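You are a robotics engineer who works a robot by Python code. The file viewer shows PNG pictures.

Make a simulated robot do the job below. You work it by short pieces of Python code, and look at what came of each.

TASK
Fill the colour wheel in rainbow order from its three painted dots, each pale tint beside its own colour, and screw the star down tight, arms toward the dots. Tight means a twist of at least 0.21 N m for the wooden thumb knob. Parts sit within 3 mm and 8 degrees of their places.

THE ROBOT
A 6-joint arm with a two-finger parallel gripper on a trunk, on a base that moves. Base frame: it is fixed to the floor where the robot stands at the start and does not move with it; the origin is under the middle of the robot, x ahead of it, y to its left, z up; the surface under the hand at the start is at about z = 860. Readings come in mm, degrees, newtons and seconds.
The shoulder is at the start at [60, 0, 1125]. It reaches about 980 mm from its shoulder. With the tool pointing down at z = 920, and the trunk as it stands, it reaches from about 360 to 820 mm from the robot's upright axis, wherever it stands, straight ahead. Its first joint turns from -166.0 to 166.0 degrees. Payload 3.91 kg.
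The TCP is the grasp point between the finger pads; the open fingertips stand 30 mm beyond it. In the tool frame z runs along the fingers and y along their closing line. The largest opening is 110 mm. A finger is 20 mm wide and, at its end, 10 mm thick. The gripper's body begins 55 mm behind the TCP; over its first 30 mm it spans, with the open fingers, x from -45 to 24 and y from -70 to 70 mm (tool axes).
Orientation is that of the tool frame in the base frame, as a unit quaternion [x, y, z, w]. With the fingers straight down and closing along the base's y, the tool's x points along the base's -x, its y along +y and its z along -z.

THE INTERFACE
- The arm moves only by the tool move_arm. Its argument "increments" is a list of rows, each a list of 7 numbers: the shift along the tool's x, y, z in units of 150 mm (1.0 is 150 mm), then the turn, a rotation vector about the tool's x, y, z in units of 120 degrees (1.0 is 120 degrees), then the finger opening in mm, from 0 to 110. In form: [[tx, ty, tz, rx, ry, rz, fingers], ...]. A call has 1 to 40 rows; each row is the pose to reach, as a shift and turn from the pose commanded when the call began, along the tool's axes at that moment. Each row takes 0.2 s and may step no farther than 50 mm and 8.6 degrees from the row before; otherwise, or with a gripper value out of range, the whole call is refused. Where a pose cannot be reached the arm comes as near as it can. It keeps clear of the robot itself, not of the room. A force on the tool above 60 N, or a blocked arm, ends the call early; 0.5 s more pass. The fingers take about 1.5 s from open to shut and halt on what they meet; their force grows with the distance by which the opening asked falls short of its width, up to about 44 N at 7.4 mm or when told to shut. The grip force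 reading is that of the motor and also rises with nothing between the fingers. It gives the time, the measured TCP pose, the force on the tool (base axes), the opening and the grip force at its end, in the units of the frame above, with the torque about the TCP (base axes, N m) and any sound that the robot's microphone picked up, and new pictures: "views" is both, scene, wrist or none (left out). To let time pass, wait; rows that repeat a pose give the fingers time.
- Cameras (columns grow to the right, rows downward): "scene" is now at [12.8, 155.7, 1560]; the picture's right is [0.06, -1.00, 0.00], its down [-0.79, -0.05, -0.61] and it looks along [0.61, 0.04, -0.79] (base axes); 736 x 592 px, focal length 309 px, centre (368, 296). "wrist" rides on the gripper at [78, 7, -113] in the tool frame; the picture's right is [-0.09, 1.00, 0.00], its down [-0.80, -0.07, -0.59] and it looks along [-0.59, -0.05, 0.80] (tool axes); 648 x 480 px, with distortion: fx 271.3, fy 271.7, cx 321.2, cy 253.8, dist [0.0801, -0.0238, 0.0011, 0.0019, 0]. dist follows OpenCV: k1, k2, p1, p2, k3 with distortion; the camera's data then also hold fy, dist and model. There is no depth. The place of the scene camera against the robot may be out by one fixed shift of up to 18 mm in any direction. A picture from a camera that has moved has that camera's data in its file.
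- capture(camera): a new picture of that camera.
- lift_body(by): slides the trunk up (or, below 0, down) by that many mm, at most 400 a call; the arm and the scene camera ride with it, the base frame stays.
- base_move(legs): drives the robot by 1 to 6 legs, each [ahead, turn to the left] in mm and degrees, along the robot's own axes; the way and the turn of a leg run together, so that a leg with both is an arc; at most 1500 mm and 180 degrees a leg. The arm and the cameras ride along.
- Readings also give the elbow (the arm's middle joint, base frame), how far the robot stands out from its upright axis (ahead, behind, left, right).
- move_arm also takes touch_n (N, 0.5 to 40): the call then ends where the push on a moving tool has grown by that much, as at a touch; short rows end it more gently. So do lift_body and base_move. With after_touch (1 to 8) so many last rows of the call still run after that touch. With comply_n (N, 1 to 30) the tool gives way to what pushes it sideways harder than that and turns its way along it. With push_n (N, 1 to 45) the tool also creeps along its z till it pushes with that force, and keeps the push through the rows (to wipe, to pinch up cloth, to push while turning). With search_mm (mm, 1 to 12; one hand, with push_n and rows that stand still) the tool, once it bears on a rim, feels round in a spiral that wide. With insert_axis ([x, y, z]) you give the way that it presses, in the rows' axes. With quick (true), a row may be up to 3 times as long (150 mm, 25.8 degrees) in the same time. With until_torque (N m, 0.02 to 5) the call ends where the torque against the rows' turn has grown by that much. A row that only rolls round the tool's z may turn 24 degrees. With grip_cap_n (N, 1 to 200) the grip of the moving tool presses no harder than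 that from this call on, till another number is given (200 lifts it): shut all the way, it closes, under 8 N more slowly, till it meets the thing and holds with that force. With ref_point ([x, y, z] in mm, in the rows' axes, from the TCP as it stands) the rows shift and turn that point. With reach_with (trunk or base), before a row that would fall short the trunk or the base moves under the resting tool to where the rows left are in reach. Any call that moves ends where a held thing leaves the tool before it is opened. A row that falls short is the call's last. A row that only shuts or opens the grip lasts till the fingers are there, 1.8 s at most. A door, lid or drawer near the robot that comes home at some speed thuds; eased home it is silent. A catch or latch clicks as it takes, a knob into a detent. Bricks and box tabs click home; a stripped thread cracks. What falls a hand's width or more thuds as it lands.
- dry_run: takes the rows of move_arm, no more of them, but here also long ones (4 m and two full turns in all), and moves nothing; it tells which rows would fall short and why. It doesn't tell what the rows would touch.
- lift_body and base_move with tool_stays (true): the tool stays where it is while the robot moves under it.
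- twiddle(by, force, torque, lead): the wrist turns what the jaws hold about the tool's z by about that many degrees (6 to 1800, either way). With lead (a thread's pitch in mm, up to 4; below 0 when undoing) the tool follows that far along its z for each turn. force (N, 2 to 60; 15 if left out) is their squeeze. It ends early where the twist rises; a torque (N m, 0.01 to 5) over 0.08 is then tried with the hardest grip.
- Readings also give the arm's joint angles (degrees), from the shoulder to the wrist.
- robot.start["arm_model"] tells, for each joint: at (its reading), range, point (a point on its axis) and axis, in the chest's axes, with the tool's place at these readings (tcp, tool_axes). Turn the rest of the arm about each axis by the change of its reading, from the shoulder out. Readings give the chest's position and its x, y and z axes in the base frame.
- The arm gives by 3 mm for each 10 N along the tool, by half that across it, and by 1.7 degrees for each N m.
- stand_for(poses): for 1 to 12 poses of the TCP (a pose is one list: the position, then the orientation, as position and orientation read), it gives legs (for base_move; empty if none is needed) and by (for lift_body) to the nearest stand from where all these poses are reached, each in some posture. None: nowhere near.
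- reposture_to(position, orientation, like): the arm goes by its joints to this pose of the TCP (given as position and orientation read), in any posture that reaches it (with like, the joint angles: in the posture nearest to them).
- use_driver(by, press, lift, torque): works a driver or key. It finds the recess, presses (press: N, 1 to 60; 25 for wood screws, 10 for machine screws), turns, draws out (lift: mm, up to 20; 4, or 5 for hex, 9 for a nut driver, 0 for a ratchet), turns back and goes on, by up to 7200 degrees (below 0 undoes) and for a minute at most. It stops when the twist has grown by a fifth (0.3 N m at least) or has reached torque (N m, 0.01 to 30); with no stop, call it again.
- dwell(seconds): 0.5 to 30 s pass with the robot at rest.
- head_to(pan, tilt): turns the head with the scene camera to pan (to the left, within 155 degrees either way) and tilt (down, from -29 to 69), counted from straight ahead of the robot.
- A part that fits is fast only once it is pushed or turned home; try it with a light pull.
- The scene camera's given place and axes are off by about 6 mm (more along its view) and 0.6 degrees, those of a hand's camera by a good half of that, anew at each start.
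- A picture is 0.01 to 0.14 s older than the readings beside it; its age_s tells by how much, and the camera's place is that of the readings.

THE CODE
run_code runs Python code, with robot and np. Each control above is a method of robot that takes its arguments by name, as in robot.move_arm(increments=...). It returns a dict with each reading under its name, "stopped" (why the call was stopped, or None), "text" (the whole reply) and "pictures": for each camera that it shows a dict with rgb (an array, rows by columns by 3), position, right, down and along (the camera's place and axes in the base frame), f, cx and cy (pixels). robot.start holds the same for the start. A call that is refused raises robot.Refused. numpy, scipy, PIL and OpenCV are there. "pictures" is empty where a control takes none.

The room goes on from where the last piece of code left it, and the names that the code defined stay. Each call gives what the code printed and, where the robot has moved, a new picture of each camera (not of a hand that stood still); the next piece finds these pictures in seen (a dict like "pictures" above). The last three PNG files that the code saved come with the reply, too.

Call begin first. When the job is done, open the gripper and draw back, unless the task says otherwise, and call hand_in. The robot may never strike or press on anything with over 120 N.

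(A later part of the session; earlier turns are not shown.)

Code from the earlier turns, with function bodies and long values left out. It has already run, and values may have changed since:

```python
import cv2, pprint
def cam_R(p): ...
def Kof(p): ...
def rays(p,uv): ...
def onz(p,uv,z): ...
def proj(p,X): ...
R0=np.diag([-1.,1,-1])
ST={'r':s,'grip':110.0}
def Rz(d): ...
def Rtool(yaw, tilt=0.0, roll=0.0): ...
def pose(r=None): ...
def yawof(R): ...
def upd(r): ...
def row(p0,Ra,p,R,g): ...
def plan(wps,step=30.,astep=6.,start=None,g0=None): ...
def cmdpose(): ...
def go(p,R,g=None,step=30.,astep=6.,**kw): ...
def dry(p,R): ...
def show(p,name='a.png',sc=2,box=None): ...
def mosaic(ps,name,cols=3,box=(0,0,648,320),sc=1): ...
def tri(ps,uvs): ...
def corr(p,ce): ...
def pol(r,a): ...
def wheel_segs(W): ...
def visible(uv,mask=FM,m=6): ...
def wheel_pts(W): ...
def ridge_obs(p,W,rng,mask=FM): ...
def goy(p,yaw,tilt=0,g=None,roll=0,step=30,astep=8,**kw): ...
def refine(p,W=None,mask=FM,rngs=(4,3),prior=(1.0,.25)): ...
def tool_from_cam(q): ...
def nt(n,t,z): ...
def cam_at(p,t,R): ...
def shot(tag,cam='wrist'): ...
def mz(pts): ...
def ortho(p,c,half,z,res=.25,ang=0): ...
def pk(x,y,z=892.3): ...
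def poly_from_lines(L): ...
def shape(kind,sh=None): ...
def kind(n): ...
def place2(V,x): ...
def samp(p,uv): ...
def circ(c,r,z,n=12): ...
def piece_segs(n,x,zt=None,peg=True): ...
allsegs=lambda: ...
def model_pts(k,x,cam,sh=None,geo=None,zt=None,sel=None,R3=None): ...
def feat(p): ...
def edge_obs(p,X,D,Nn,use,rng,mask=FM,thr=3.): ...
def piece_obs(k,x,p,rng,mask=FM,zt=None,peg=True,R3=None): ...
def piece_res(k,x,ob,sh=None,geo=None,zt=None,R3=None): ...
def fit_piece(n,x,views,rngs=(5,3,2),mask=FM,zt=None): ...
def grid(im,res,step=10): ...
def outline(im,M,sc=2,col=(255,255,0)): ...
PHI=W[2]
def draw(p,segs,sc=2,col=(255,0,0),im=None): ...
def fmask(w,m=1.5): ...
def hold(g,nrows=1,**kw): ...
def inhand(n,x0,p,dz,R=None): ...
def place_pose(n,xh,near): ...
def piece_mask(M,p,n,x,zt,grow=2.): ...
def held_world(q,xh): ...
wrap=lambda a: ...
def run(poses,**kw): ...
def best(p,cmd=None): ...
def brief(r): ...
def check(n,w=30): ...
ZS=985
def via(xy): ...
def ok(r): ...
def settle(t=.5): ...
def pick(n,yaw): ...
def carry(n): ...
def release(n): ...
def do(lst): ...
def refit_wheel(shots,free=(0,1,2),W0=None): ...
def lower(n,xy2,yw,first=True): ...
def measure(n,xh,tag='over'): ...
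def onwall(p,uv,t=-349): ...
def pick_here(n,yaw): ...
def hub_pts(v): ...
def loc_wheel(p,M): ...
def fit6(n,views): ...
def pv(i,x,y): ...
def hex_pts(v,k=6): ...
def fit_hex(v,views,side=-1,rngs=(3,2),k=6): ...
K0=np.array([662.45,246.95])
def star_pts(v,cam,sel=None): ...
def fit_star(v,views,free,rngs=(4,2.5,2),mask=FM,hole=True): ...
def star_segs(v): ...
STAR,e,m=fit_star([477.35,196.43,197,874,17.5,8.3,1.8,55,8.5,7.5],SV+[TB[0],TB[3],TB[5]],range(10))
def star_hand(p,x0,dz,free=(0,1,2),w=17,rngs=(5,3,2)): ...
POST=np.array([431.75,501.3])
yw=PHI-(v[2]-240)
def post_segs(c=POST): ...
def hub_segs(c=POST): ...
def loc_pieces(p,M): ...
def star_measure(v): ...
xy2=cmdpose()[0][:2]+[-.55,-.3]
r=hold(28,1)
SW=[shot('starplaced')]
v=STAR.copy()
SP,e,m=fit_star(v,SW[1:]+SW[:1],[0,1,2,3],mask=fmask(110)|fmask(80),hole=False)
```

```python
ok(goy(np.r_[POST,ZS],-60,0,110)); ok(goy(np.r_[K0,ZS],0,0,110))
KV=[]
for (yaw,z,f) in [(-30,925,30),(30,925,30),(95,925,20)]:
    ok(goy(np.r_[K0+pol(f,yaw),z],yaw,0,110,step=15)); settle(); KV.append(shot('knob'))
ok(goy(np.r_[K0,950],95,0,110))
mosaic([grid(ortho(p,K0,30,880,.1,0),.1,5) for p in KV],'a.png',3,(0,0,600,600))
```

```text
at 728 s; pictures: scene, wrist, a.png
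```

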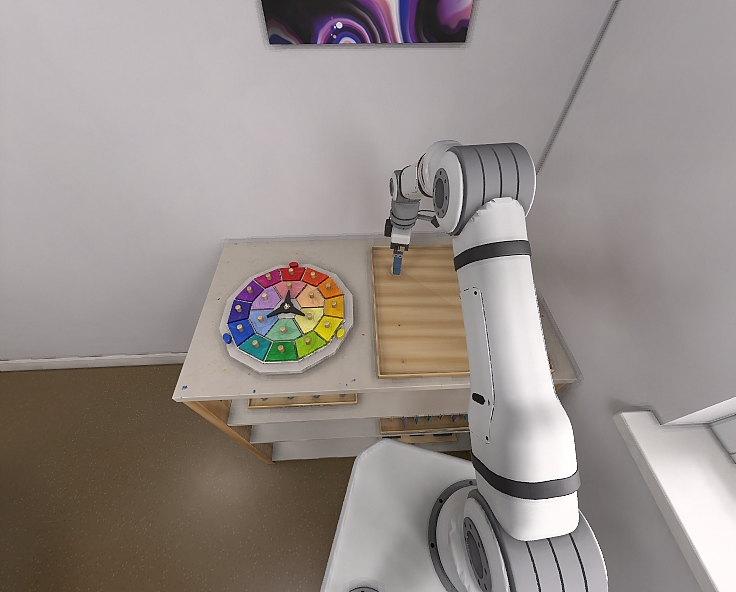

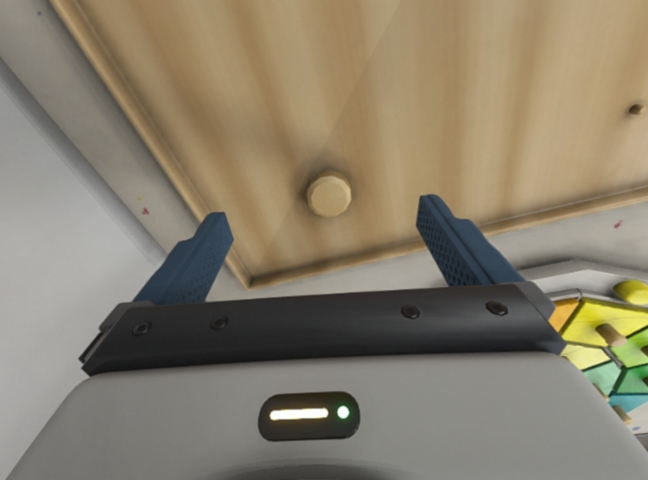

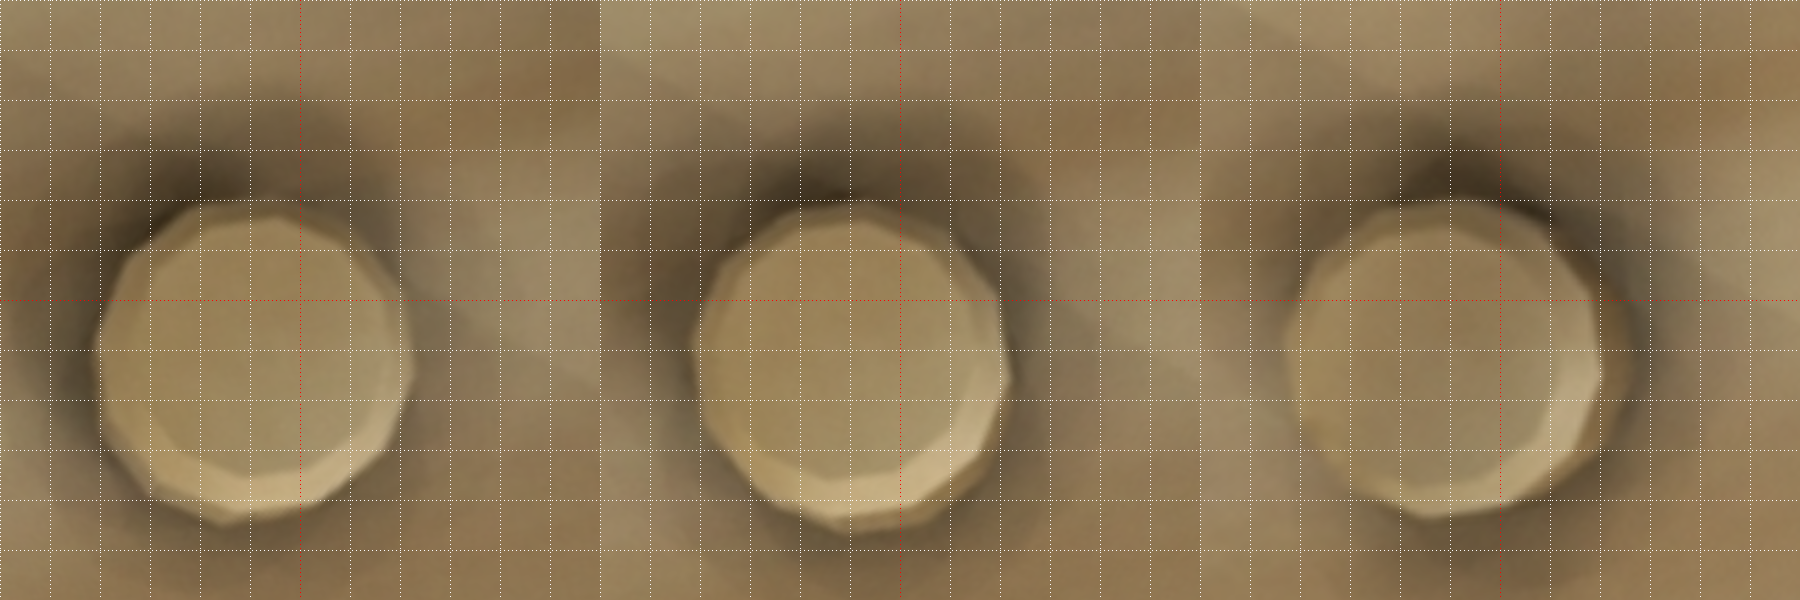

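```python
KN,e,m=fit_hex([656.6,252,9,15.4,880],KV,k=12); print(KN,e,m)
kx=KN[:2]; ZK=899.2
ok(goy(np.r_[kx,925],99,0,46,step=10)); ok(goy(np.r_[kx,ZK],99,0,44,step=4,touch_n=5))
r=hold(0,2,grip_cap_n=10); brief(r); p=shot('k1'); t1=p['t']
r=hold(46,1)
ok(goy(np.r_[kx,ZK],9,0,46,astep=6)); r=settle(); brief(r)
p2=shot('k2')
r=hold(0,2,grip_cap_n=20); brief(r); r=settle(); brief(r); p3=shot('k3'); print(t1,p3['t'])
def knob_segs(c,z,a0,ap=15.4):
    Q=[np.r_[c[:2]+pol(ap/np.cos(np.pi/12),a0+15+30*k),z] for k in range(13)]; return list(zip(Q[:-1],Q[1:]))
mosaic([draw(q,knob_segs(q['t'],880,9),6,(255,255,255))[1000:1700,1580:2280] for q in (p,p2,p3)],'a.png',3,(0,0,700,700),.9)
```

```text
[656.54 251.83   8.    15.32 881.47] 0.3107280878621823 63
t 734.2 p [657.4 251.4 900.6] yaw 98.9 F [2.1, 0.4, 2.6] T [0.0, -0.08, -0.01] w 30.6 gf 10.6 J7 -76.1 
t 738.7 p [656.1 252.7 899.3] yaw 9.2 F [0.1, 0.7, -0.1] T [0.01, -0.02, 0.01] w 45.7 gf 0.1 J7 13.6 
t 740.3 p [655.7 252.6 899.8] yaw 9.2 F [0.3, -0.7, 1.0] T [0.0, 0.01, 0.01] w 30.7 gf 17.0 J7 13.5 
t 740.8 p [655.7 252.6 899.8] yaw 9.2 F [-0.1, -1.0, 1.0] T [-0.03, 0.01, -0.03] w 30.7 gf 16.9 J7 13.5 
[656.83 251.64 899.98] [656.25 251.97 899.49]
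at 741 s; pictures: scene, wrist, a.png
```

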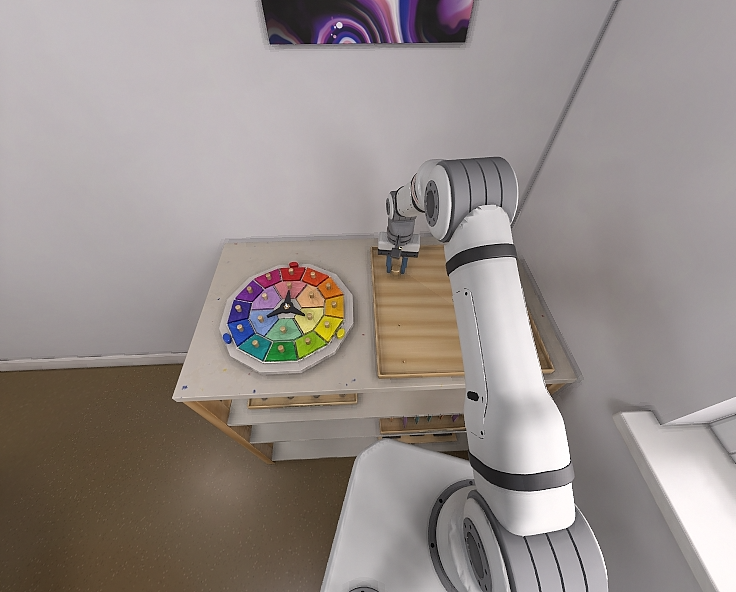

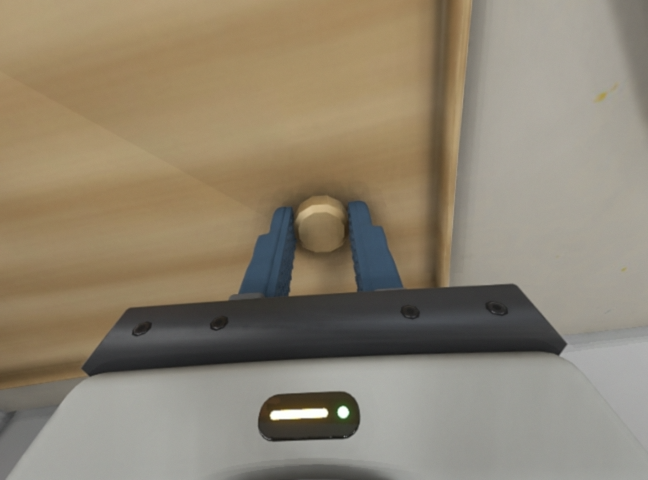

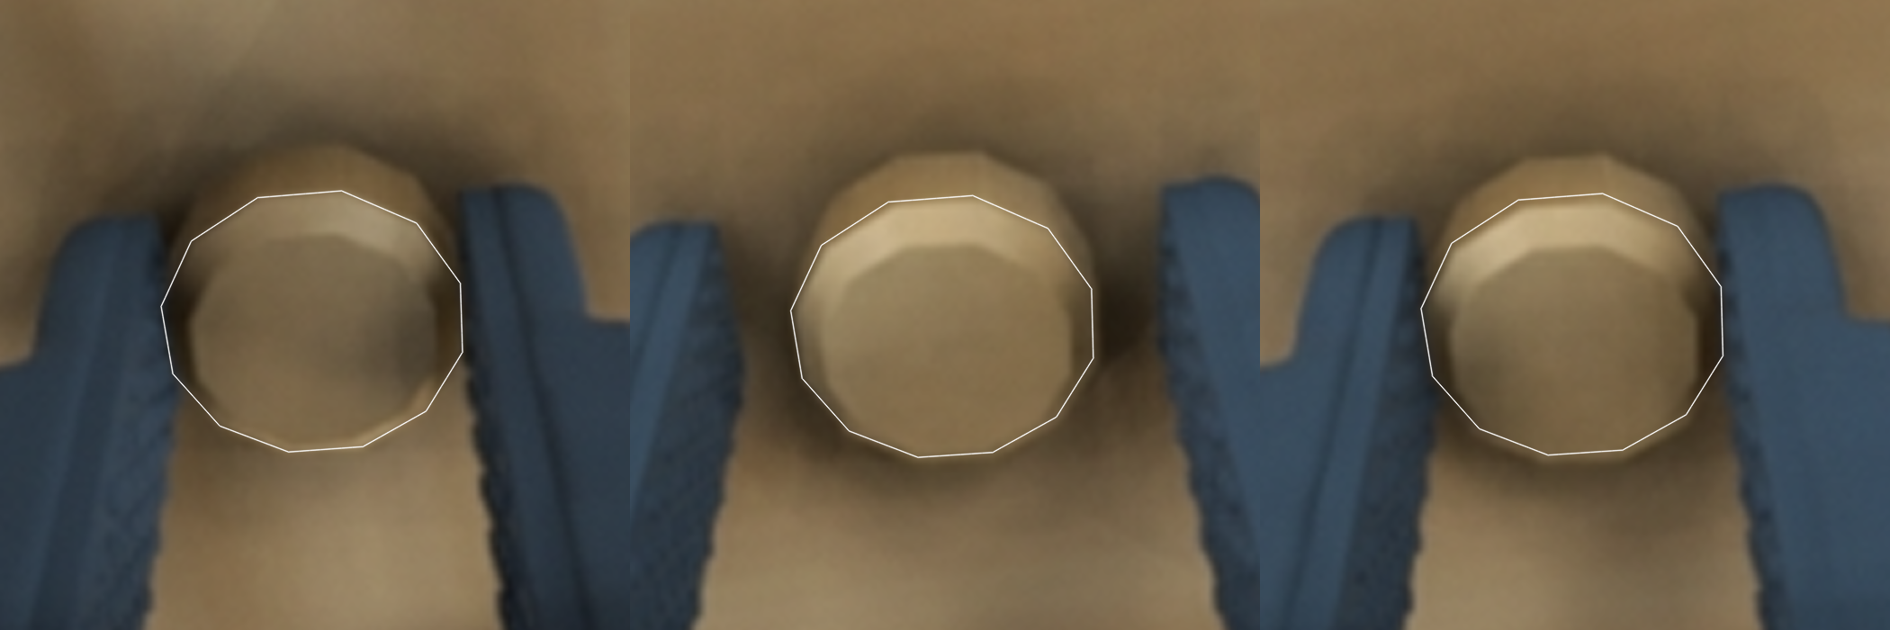

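```python
c=cmdpose()[0]
ok(goy(c+[0,0,14],9,0,0,step=3,touch_n=4)); ok(goy(np.r_[c[:2],ZS],9,0,0,step=15)); r=settle(); brief(r)
STUD=np.array([431.7,501.15]); yw=205
ok(goy(np.r_[560,380,ZS],60,0,0,step=25)); ok(goy(np.r_[STUD,ZS],yw,0,0,step=25)); ok(goy(np.r_[STUD,951],yw,0,0,step=8)); brief(settle())
def knob_look(name='a.png'):
    p=shot('knobover'); M=fmask(31); cv2.circle(M,(321,222),38,1,-1)
    for k in range(3):
        a,b=proj(p,[np.r_[POST,895],np.r_[POST+pol(58,PHI+120*k),895]]).astype(int).tolist(); cv2.line(M,a,b,1,26)
    q,d,e,m=loc_pieces(p,M)
    qh=cam_at(p,np.array([0,0,19.5]),R0); qh.pop('feat',None)
    print('tool-stud robot',p['t'][:2]-STUD,'vision',q['t'][:2]-STUD,'z',p['t'][2].round(1),q['t'][2].round(1),'(%.2f,%d)'%(e,m),'tilt',q['Rt'][:2,2]*57.3)
    im=draw(q,star_segs(SP)+circ(STUD,2,910.3),7,(255,0,0)); draw(qh,knob_segs(np.zeros(2),0,0),7,(255,255,255),im)
    show(im[1000:2050,1650:2850],name,1); return p,q
p,q=knob_look()
```

```text
t 744.0 p [655.5 250.7 984.9] yaw 9.2 F [-0.1, -0.8, 0.7] T [0.01, -0.01, -0.02] w 30.7 gf 16.9 J7 13.5 
t 752.1 p [431.5 500.8 951.6] yaw -155.2 F [0.1, -0.2, 0.5] T [0.02, -0.02, -0.01] w 30.7 gf 16.8 J7 -151.5 
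tool-stud robot [-0.06 -0.14] vision [-0.51 -0.64] z 951.2 951.4 (0.30,225) tilt [-0.09  0.14]
at 752 s; pictures: scene, wrist, a.png
```

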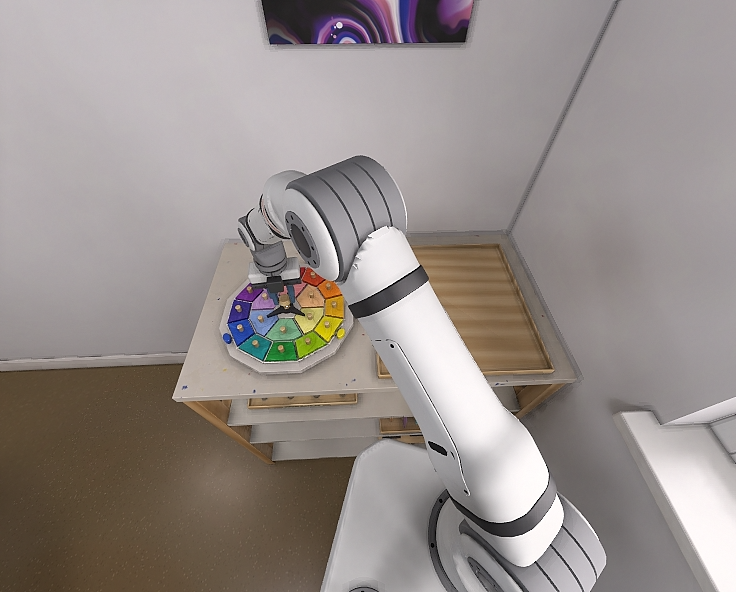

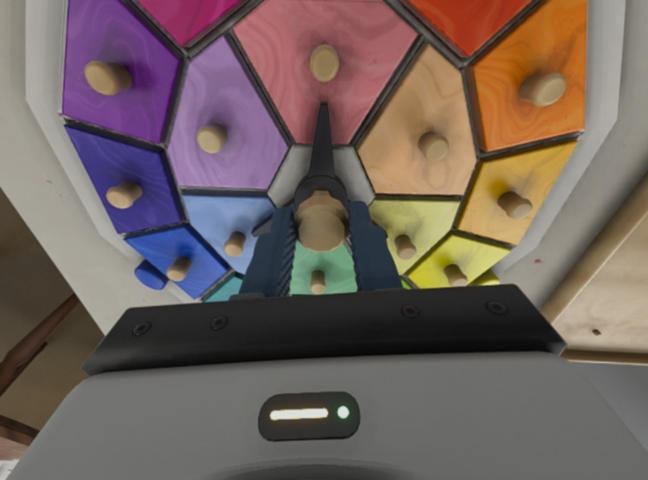

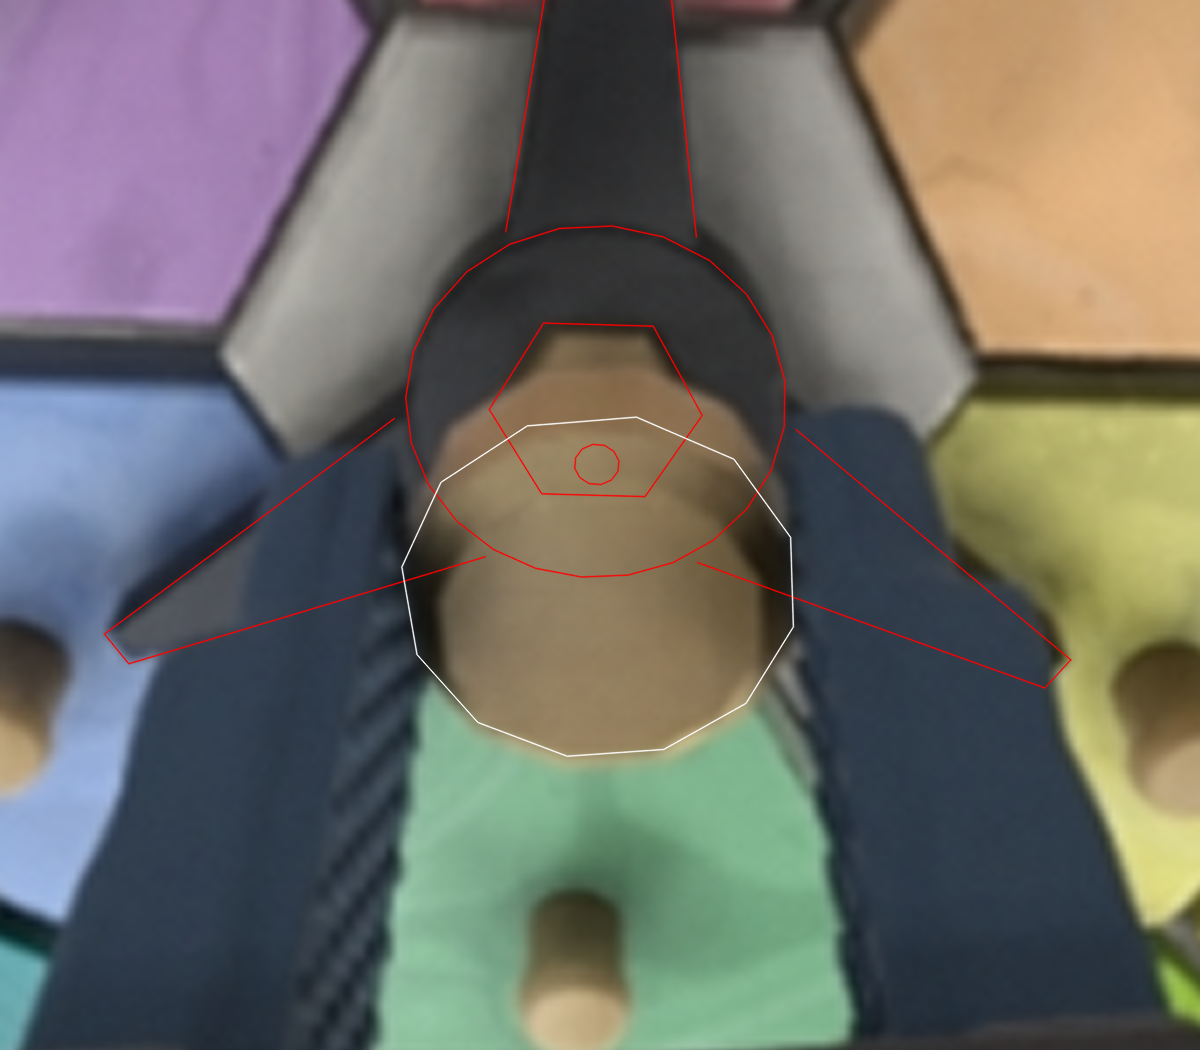

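```python
xy2=cmdpose()[0][:2]+[.7,.55]
ok(goy(np.r_[xy2,947],yw,0,0,step=2))
r=goy(np.r_[xy2,930],yw,0,0,step=.7,touch_n=3); brief(r); brief(settle(1.5))
p,q=knob_look()
```

```text
t 757.3 p [431.  501.8 936. ] yaw -155.0 F [0.1, 0.4, 0.1] T [-0.04, 0.04, -0.03] w 30.7 gf 16.9 J7 -151.5 stopped in row 19: the force on the tool changed by as much as was ask
t 758.8 p [431.  501.8 936. ] yaw -155.0 F [-0.4, -0.1, 0.3] T [-0.04, -0.01, 0.0] w 30.7 gf 16.9 J7 -151.5 
tool-stud robot [0.31 0.66] vision [0.55 0.26] z 936.0 936.1 (0.35,211) tilt [ 0.02 -0.14]
at 759 s; pictures: scene, wrist, a.png
```

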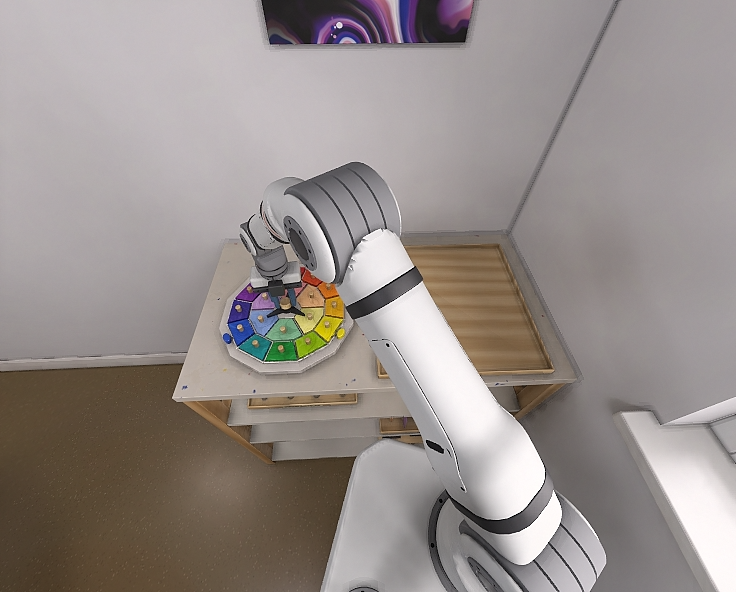

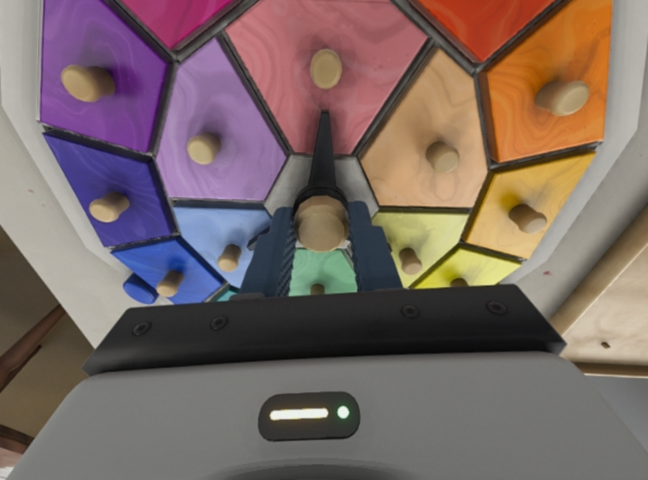

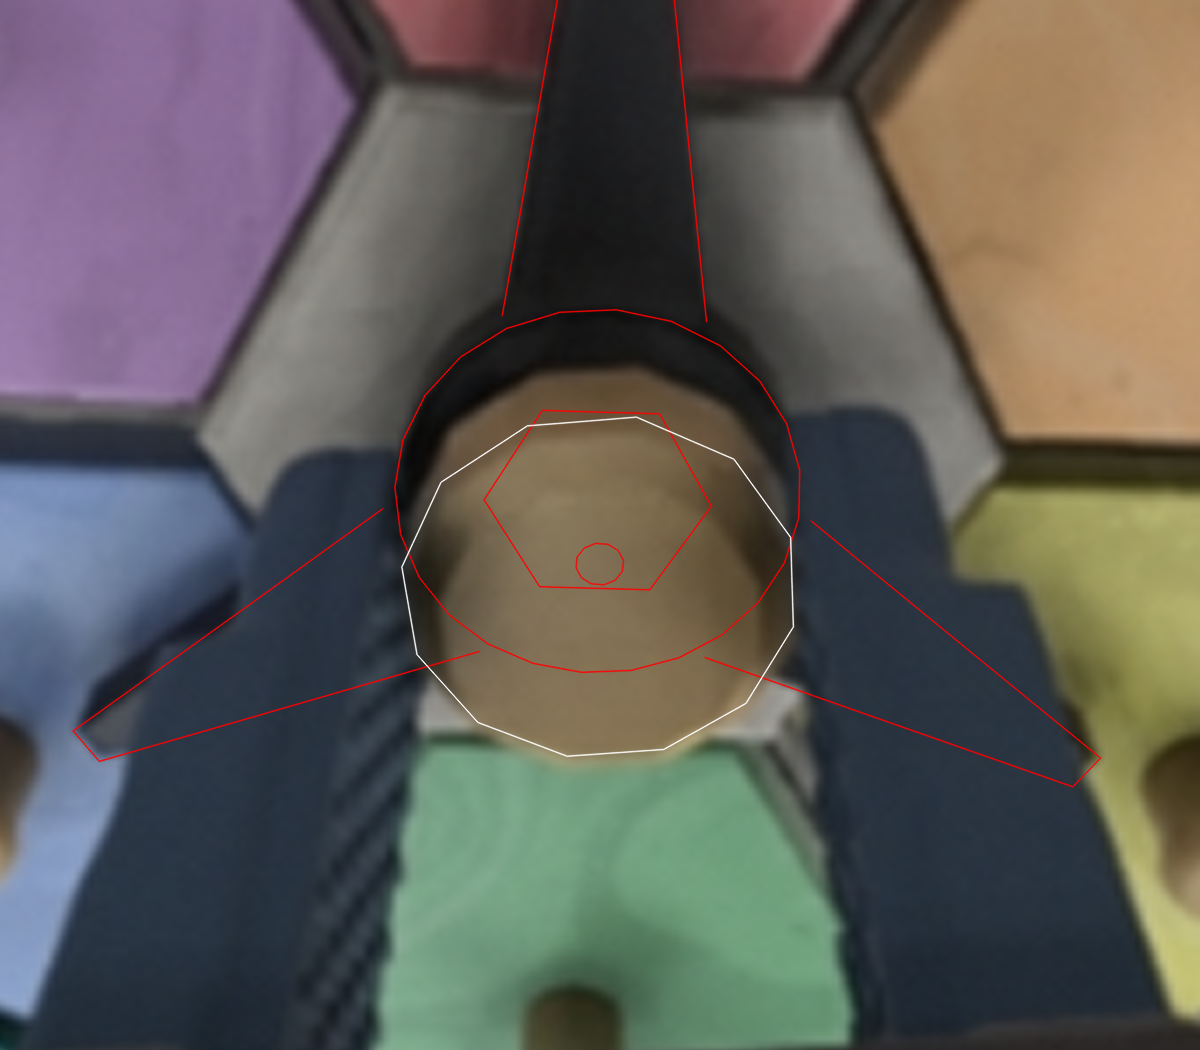

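```python
ECC=np.array([.55,0.]); AX=cmdpose()[0][:2]+Rz(yw)[:2,:2]@ECC; print(AX)
def turn(deg,astep=8,lead=0.,z=None,g=0,**kw):
    y0=ST['yaw']; p0=cmdpose()[0]; z0=p0[2] if z is None else z
    n=int(np.ceil(abs(deg)/astep)); ps=[]
    for k in np.arange(1,n+1)/n:
        y=y0-deg*k; ps.append((np.r_[AX-Rz(y)[:2,:2]@ECC,z0-lead*deg*k/360],Rtool(y),g))
    r=run(ps,**kw); y=yawof(pose()[1]); y+=360*np.round((y0-deg/2-y)/360)
    if r['stopped']: ST['yaw']=y; ST['cmd']=None
    else:
        ST['yaw']=y0-deg
        if 'push_n' in kw: ST['cmd']=(np.r_[ps[-1][0][:2],r['position'][2]-.3*max(0,r['contact_force'][2])],ps[-1][1])
    return r
for i in range(5):
    r=turn(60,6,push_n=4,until_torque=.12); brief(r)
    if r['stopped']: print(r['text']); break
brief(settle(1)); p,q=knob_look()
```

```text
[431.88 501.33]
t 761.3 p [431.4 500.5 936. ] yaw 145.1 F [0.6, 0.8, 4.6] T [-0.01, -0.01, 0.03] w 30.6 gf 16.5 J7 -91.8 
t 763.8 p [430.2 500.5 935.7] yaw 85.1 F [-0.2, 0.0, 4.6] T [-0.01, 0.08, 0.05] w 30.2 gf 21.0 J7 -31.5 
t 766.2 p [431.4 500.8 936.1] yaw 25.2 F [-0.1, 0.5, 2.2] T [-0.02, 0.0, 0.02] w 30.2 gf 21.4 J7 28.3 
t 768.7 p [431.3 502.  935.9] yaw -34.9 F [0.0, 0.7, 2.3] T [0.0, 0.0, -0.02] w 30.2 gf 20.8 J7 88.5 
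t 771.1 p [431.6 502.2 935.4] yaw -94.8 F [-0.3, -0.4, 4.8] T [-0.05, 0.06, 0.03] w 30.2 gf 21.0 J7 148.3 
t 772.1 p [431.6 502.2 935.4] yaw -94.8 F [-0.3, -1.3, 5.3] T [-0.04, 0.03, 0.05] w 30.2 gf 20.8 J7 148.3 
tool-stud robot [0.28 0.53] vision [-0.19  0.42] z 934.8 935.0 (0.38,212) tilt [-0.04  0.12]
at 772 s; pictures: scene, wrist, a.png
```

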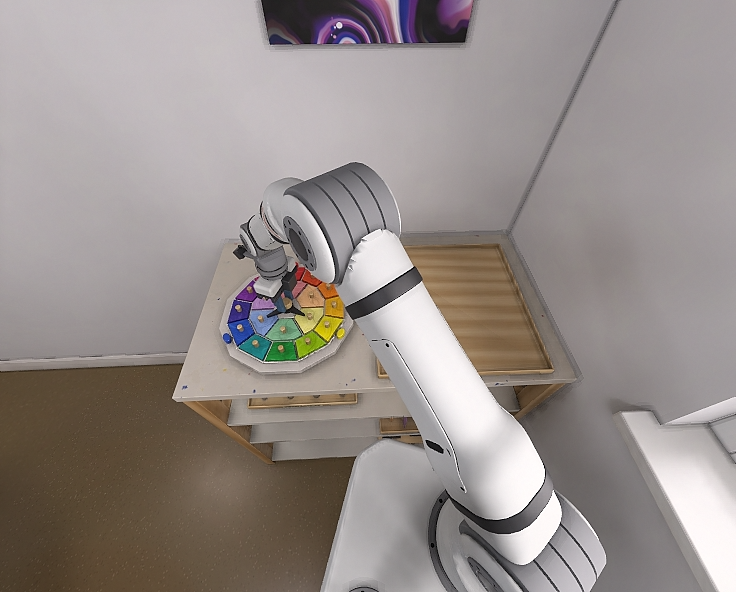

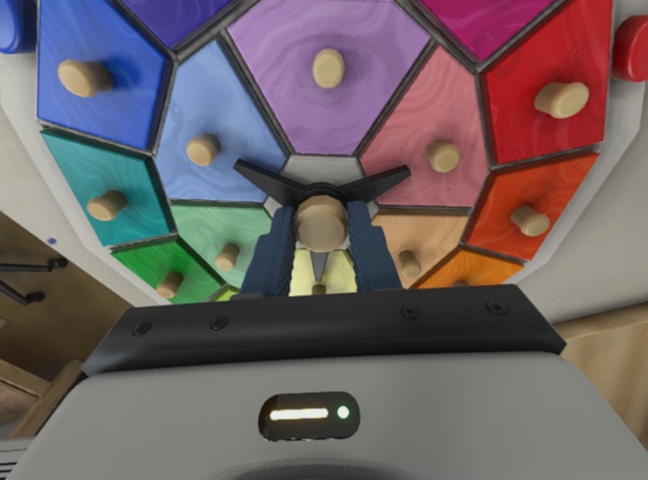

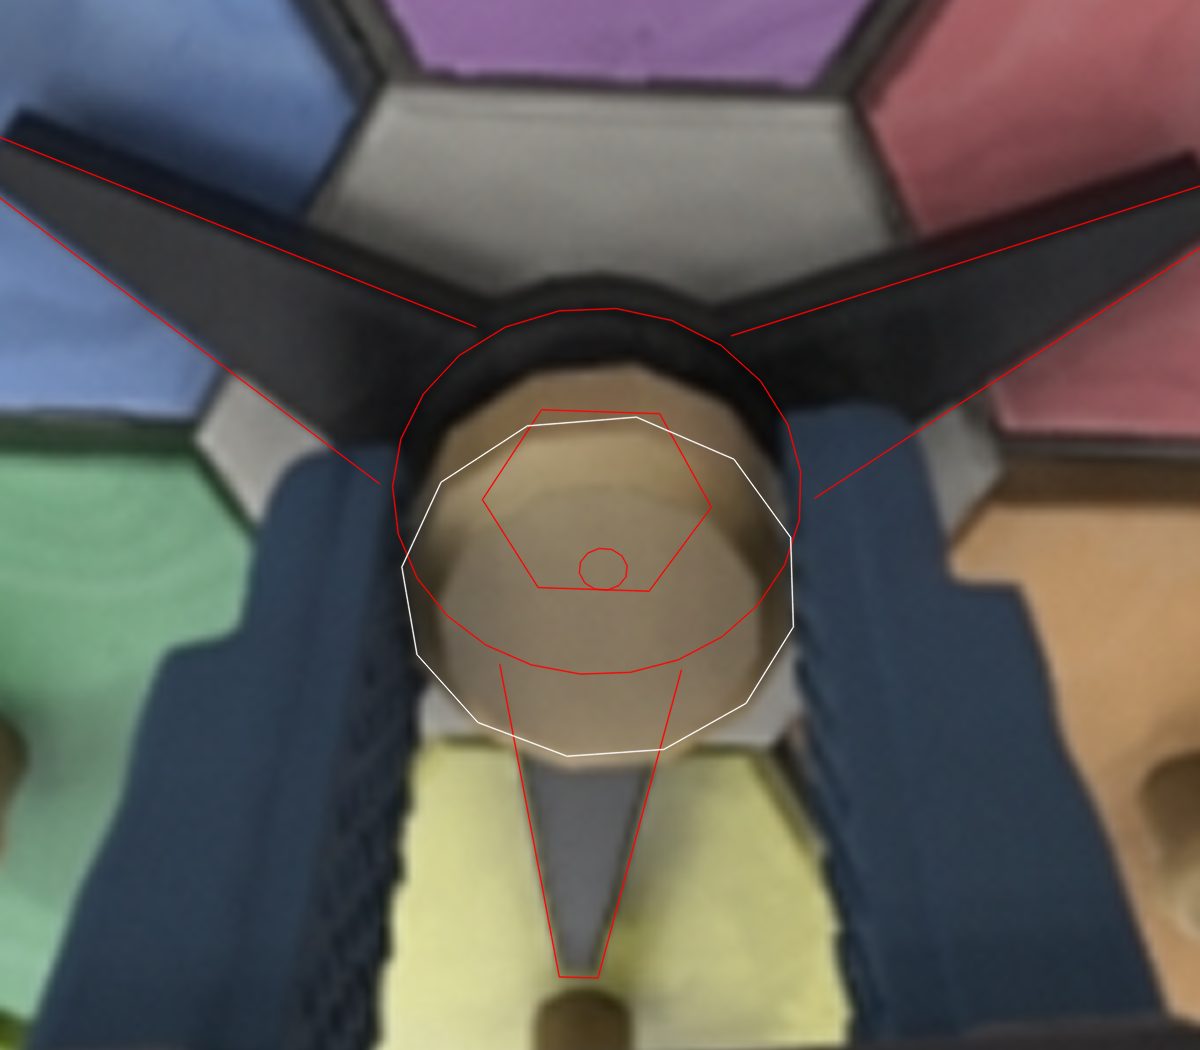

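```python
c=cmdpose()[0]; y=ST['yaw']; print(c)
r=goy(np.r_[c[:2],935.2],y,0,0,step=.5); brief(settle(1.5))
r=goy(np.r_[c[:2],936.4],y,0,0,step=.4); brief(settle(1.5))
r=goy(np.r_[c[:2],935.0],y,0,0,step=.5); brief(settle(1.5))
def rewind(deg=300,cap=20,z=None):
    hold(46,1); r=turn(-deg,15,g=46,z=z); ok(r); r=hold(0,2,grip_cap_n=cap); brief(r)
ECC=np.array([.3,0.]); AX=np.array([431.75,501.4])
rewind()
for i in range(3):
    r=turn(100,8,lead=1,push_n=3,until_torque=.1); brief(r)
    if r['stopped']: print(r['text']); break
brief(settle(1)); p,q=knob_look()
```

```text
[431.93 501.87 933.96]
t 774.2 p [431.6 502.2 935.4] yaw -94.9 F [0.0, -0.3, 2.1] T [-0.02, 0.04, 0.02] w 30.2 gf 20.5 J7 148.3 
t 776.7 p [431.6 502.2 935.4] yaw -94.8 F [-0.3, -0.8, -1.2] T [0.0, 0.05, -0.05] w 30.2 gf 20.7 J7 148.2 
t 778.8 p [431.6 502.2 935.4] yaw -94.8 F [0.5, -0.3, 0.5] T [0.01, 0.07, -0.02] w 30.2 gf 20.8 J7 148.2 
t 786.3 p [432.1 502.2 934.3] yaw -155.0 F [-3.8, -1.7, 0.1] T [0.0, 0.04, -0.01] w 30.4 gf 16.6 J7 -151.4 
t 789.4 p [432.2 502.4 933.9] yaw 105.1 F [-0.5, -0.9, 3.5] T [-0.02, 0.05, 0.07] w 30.5 gf 16.2 J7 -51.4 
t 792.4 p [432.9 501.  932.9] yaw 5.3 F [-0.3, 0.2, 2.9] T [-0.01, 0.0, 0.05] w 30.5 gf 16.6 J7 48.1 
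t 795.4 p [432.6 501.  932.6] yaw -94.9 F [0.2, -2.5, 3.3] T [-0.01, -0.04, 0.01] w 30.5 gf 16.7 J7 148.7 
t 796.4 p [432.6 501.  932.6] yaw -94.9 F [-0.3, -2.7, 2.0] T [-0.07, -0.14, -0.01] w 30.5 gf 16.3 J7 148.9 
tool-stud robot [0.22 0.02] vision [-0.34 -0.29] z 932.2 932.5 (0.36,211) tilt [ 0.15 -0.15]
at 796 s; pictures: scene, wrist, a.png
```

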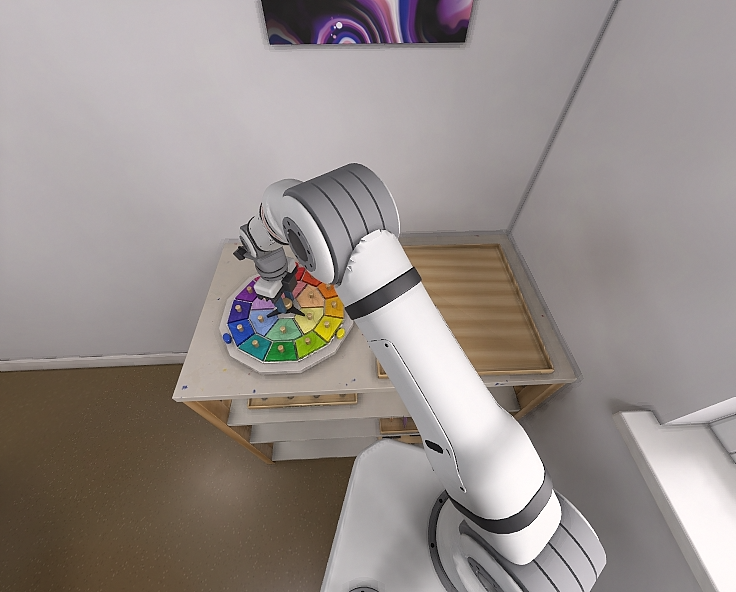

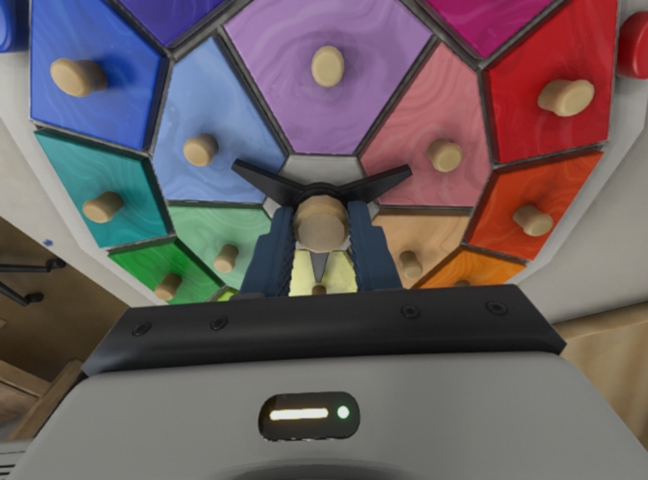

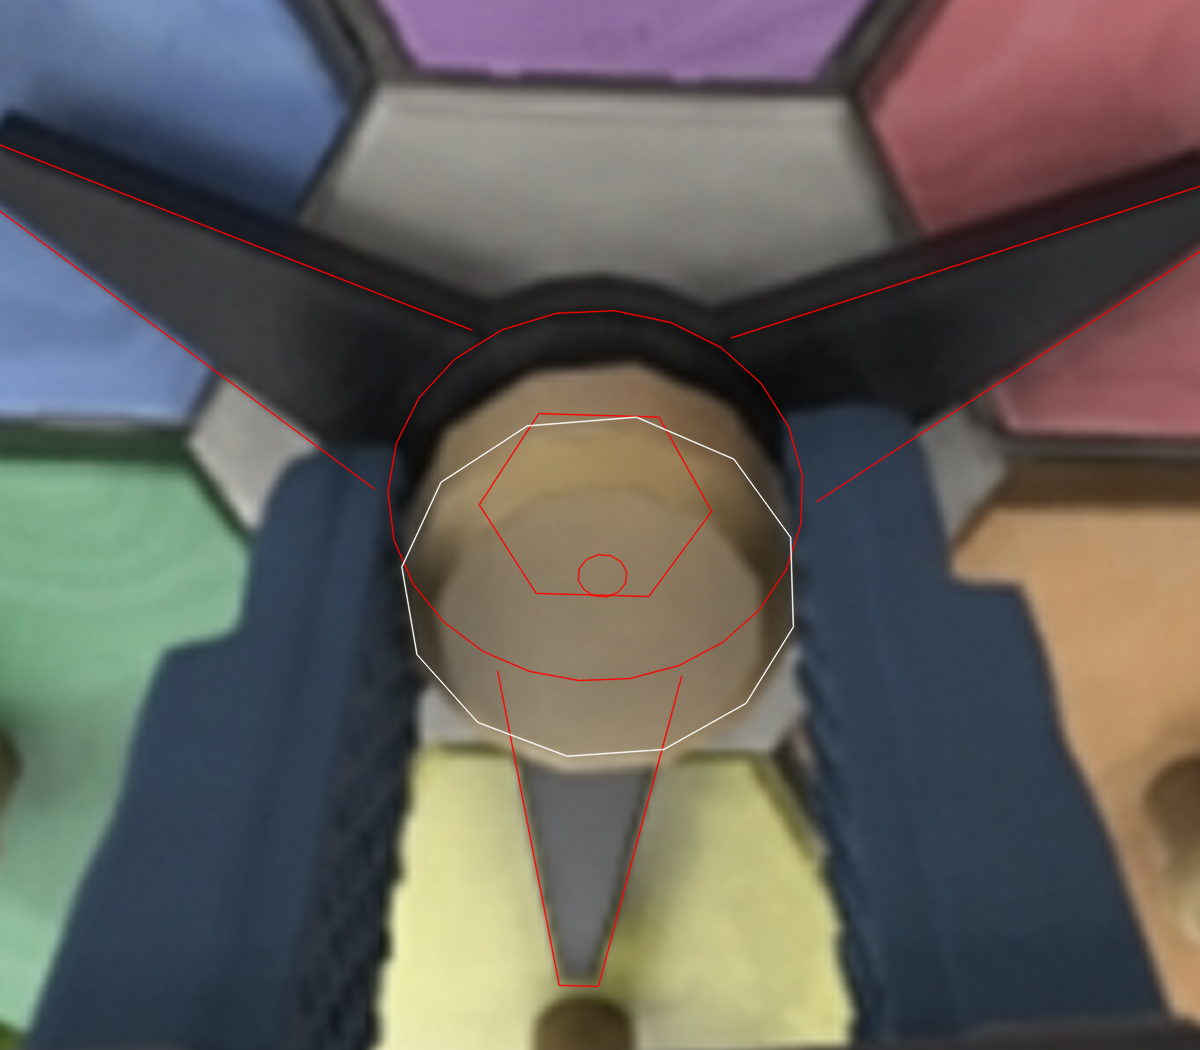

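```python
AX=np.array([431.7,501.2]); ECC=np.array([.2,0.])
done=False
for k in range(2):
    rewind(cap=12,z=933.2)
    for i in range(3):
        r=turn(100,5,lead=1,push_n=2,until_torque=.09); brief(r)
        if r['stopped']: print(r['text']); done=True; break
    if done: break
brief(settle(1.5)); p,q=knob_look()
```

```text
t 804.2 p [433.2 502.  933.4] yaw -154.9 F [-0.3, -0.4, 0.4] T [0.02, -0.02, -0.03] w 31.5 gf 11.4 J7 -151.7 
t 808.8 p [431.5 500.1 932.2] yaw 105.0 F [0.4, -2.5, -0.1] T [-0.05, -0.05, 0.05] w 31.6 gf 11.8 J7 -51.3 
t 813.2 p [431.  500.2 932. ] yaw 5.2 F [1.1, 0.9, 0.6] T [-0.02, 0.03, 0.04] w 31.6 gf 11.6 J7 48.6 
t 817.6 p [431.2 501.8 932.1] yaw -94.9 F [0.0, 0.3, 0.9] T [0.02, 0.1, 0.03] w 31.5 gf 11.4 J7 148.4 
t 824.4 p [432.2 501.3 932.7] yaw -155.2 F [0.4, -0.2, 0.7] T [-0.05, -0.02, 0.01] w 30.6 gf 9.1 J7 -151.3 
t 828.8 p [432.  501.  932.1] yaw 105.0 F [-0.3, -0.2, 3.7] T [-0.02, 0.03, 0.02] w 30.6 gf 9.4 J7 -51.7 
t 833.2 p [431.5 500.4 930.7] yaw 4.9 F [-1.3, -1.1, 2.4] T [-0.05, 0.0, 0.0] w 30.6 gf 8.9 J7 48.9 
t 837.6 p [432.9 500.3 931.3] yaw -94.9 F [-0.1, 0.0, 0.5] T [0.0, -0.02, 0.02] w 30.6 gf 9.4 J7 148.7 
t 839.1 p [432.9 500.3 931.3] yaw -94.9 F [0.8, -0.2, -0.1] T [-0.04, 0.01, -0.02] w 30.6 gf 9.1 J7 148.7 
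tool-stud robot [0.49 0.04] vision [-0.22  0.1 ] z 930.8 930.2 (0.39,208) tilt [0.1  0.08]
at 839 s; pictures: scene, wrist, a.png
```

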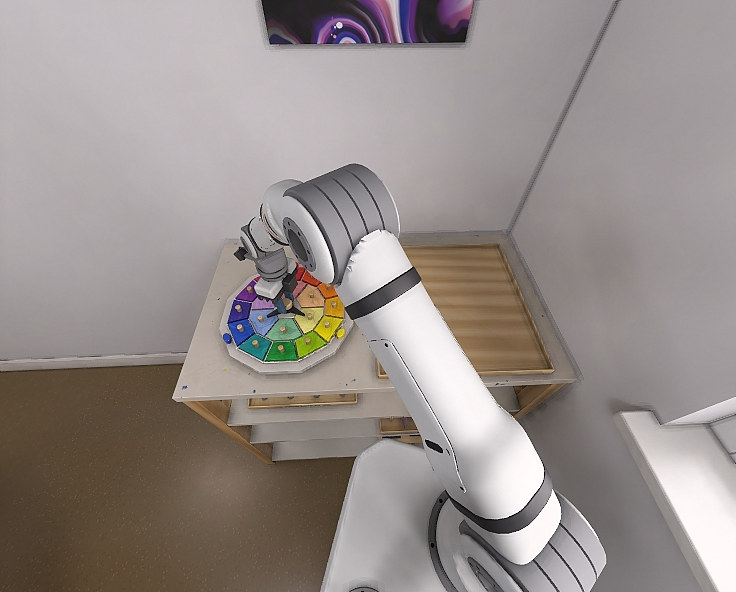

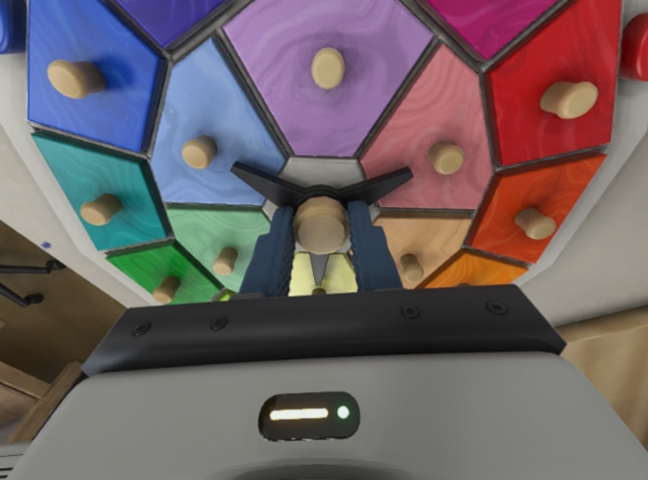

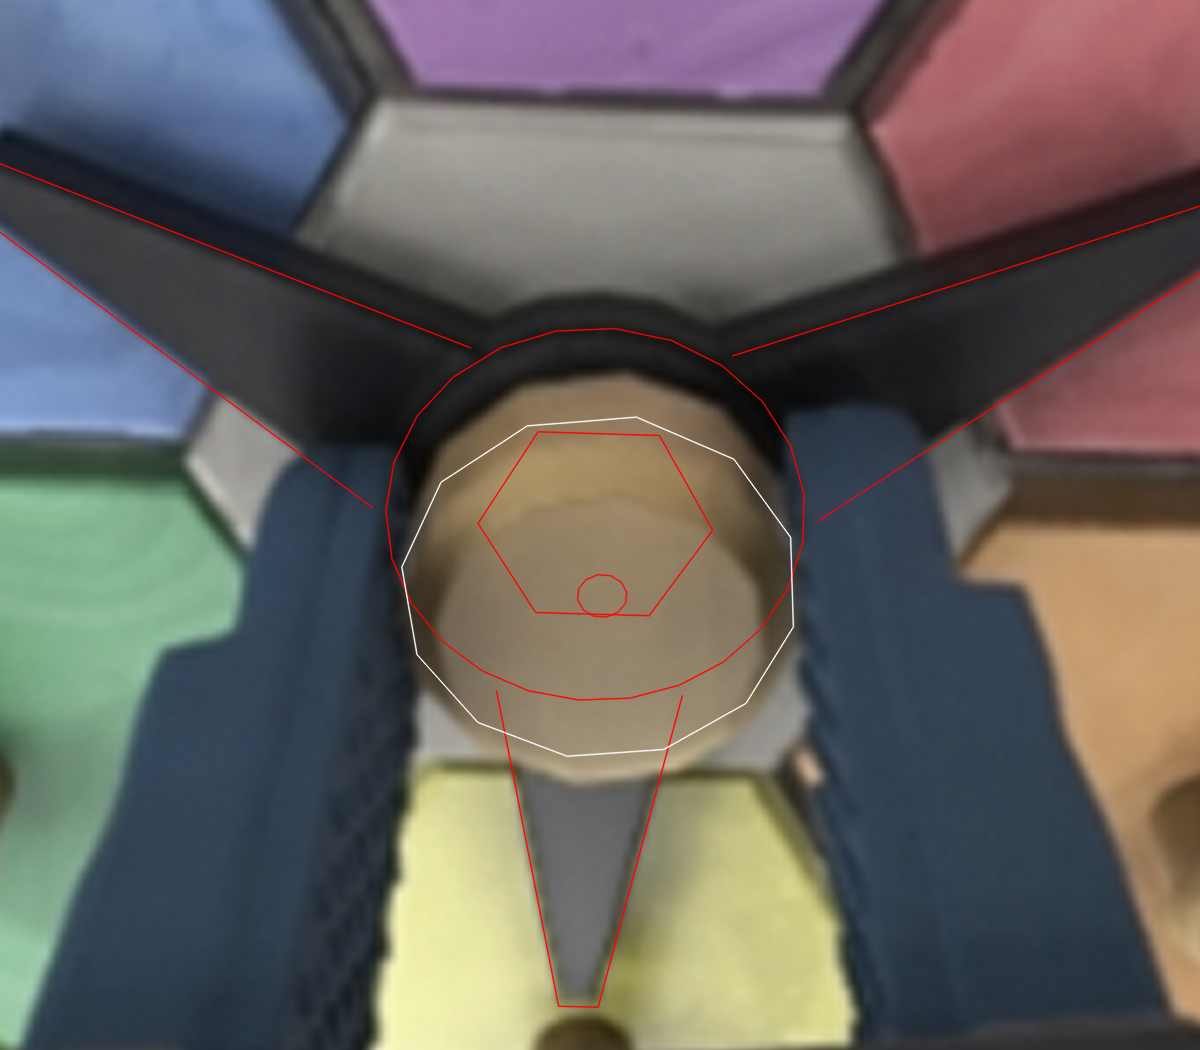

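```python
done=False
for k in range(2):
    hold(46,1); ok(goy(np.r_[cmdpose()[0][:2],933.3],ST['yaw'],0,46,step=2))
    rewind(cap=12,z=933.3)
    for i in range(5):
        r=turn(60,4,lead=1,push_n=2,until_torque=.09); brief(r)
        if r['stopped']: print(r['text']); done=True; break
    if done: break
brief(settle(2)); p,q=knob_look()
```

```text
t 847.1 p [431.2 501.8 932.9] yaw -154.7 F [-0.2, 0.4, 0.5] T [0.01, 0.02, 0.01] w 31.0 gf 11.5 J7 -151.6 
t 850.6 p [431.1 501.7 932.7] yaw 145.1 F [0.8, -0.3, 0.1] T [0.01, -0.01, 0.05] w 31.0 gf 11.0 J7 -91.2 
t 854.0 p [431.5 501.4 931.4] yaw 84.9 F [-0.5, 0.0, 0.7] T [-0.02, -0.07, 0.03] w 31.0 gf 10.5 J7 -31.3 
t 858.2 p [431.4 501.4 931.2] yaw 25.4 F [-0.4, -0.1, 0.9] T [0.08, 0.02, 0.05] w 31.0 gf 11.2 J7 28.2 
  !! stopped/short: stopped in row 12: the torque grew by the amount asked; the commanded pose is now the measured one err 0.2 15.0
t 863.0 p [431.4 501.4 930.9] yaw -20.0 F [-0.1, -0.4, 0.9] T [-0.02, -0.05, 0.02] w 30.9 gf 11.9 J7 73.6 stopped in row 12: the torque grew by the amount asked; the commanded 
t: 863.0
position: [431.4, 501.4, 930.9]
orientation: [0.174, 0.985, 0.0, 0.001]
contact_force: [-0.1, -0.4, 0.9]
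ft_torque: [-0.02, -0.05, 0.02]
grip_width: 30.9
gripper_force: 11.9
joint angles: [-53.5, 48.9, 0.0, 83.8, -0.1, 47.3, 73.6]
elbow: [253.2, 261.8, 1358.6]
joints allow a turn about the tool's z of: [100.0, -240.0]
trunk travel left (down, up): [-550.0, 60.0]
robot x, y, heading: [3.9, 5.4, -0.2]
stands out: [489.0, 260.0, 562.0, 263.0]
chest position: [0.0, 0.0, 1124.3]
chest axes: [[1.0, 0.0, 0.0], [0.0, 1.0, 0.0], [0.0, 0.0, 1.0]]
head pan, tilt: [15.0, 52.1]
stopped in row 12: the torque grew by the amount asked; the commanded pose is now the measured one
t 865.0 p [431.4 501.4 930.9] yaw -20.0 F [-0.7, -0.2, 1.3] T [0.02, 0.01, 0.03] w 30.6 gf 11.2 J7 73.6 
tool-stud robot [0.11 0.92] vision [-0.25 -0.38] z 931.1 930.8 (0.34,199) tilt [-0.11 -0.03]
at 865 s; pictures: scene, wrist, a.png
```

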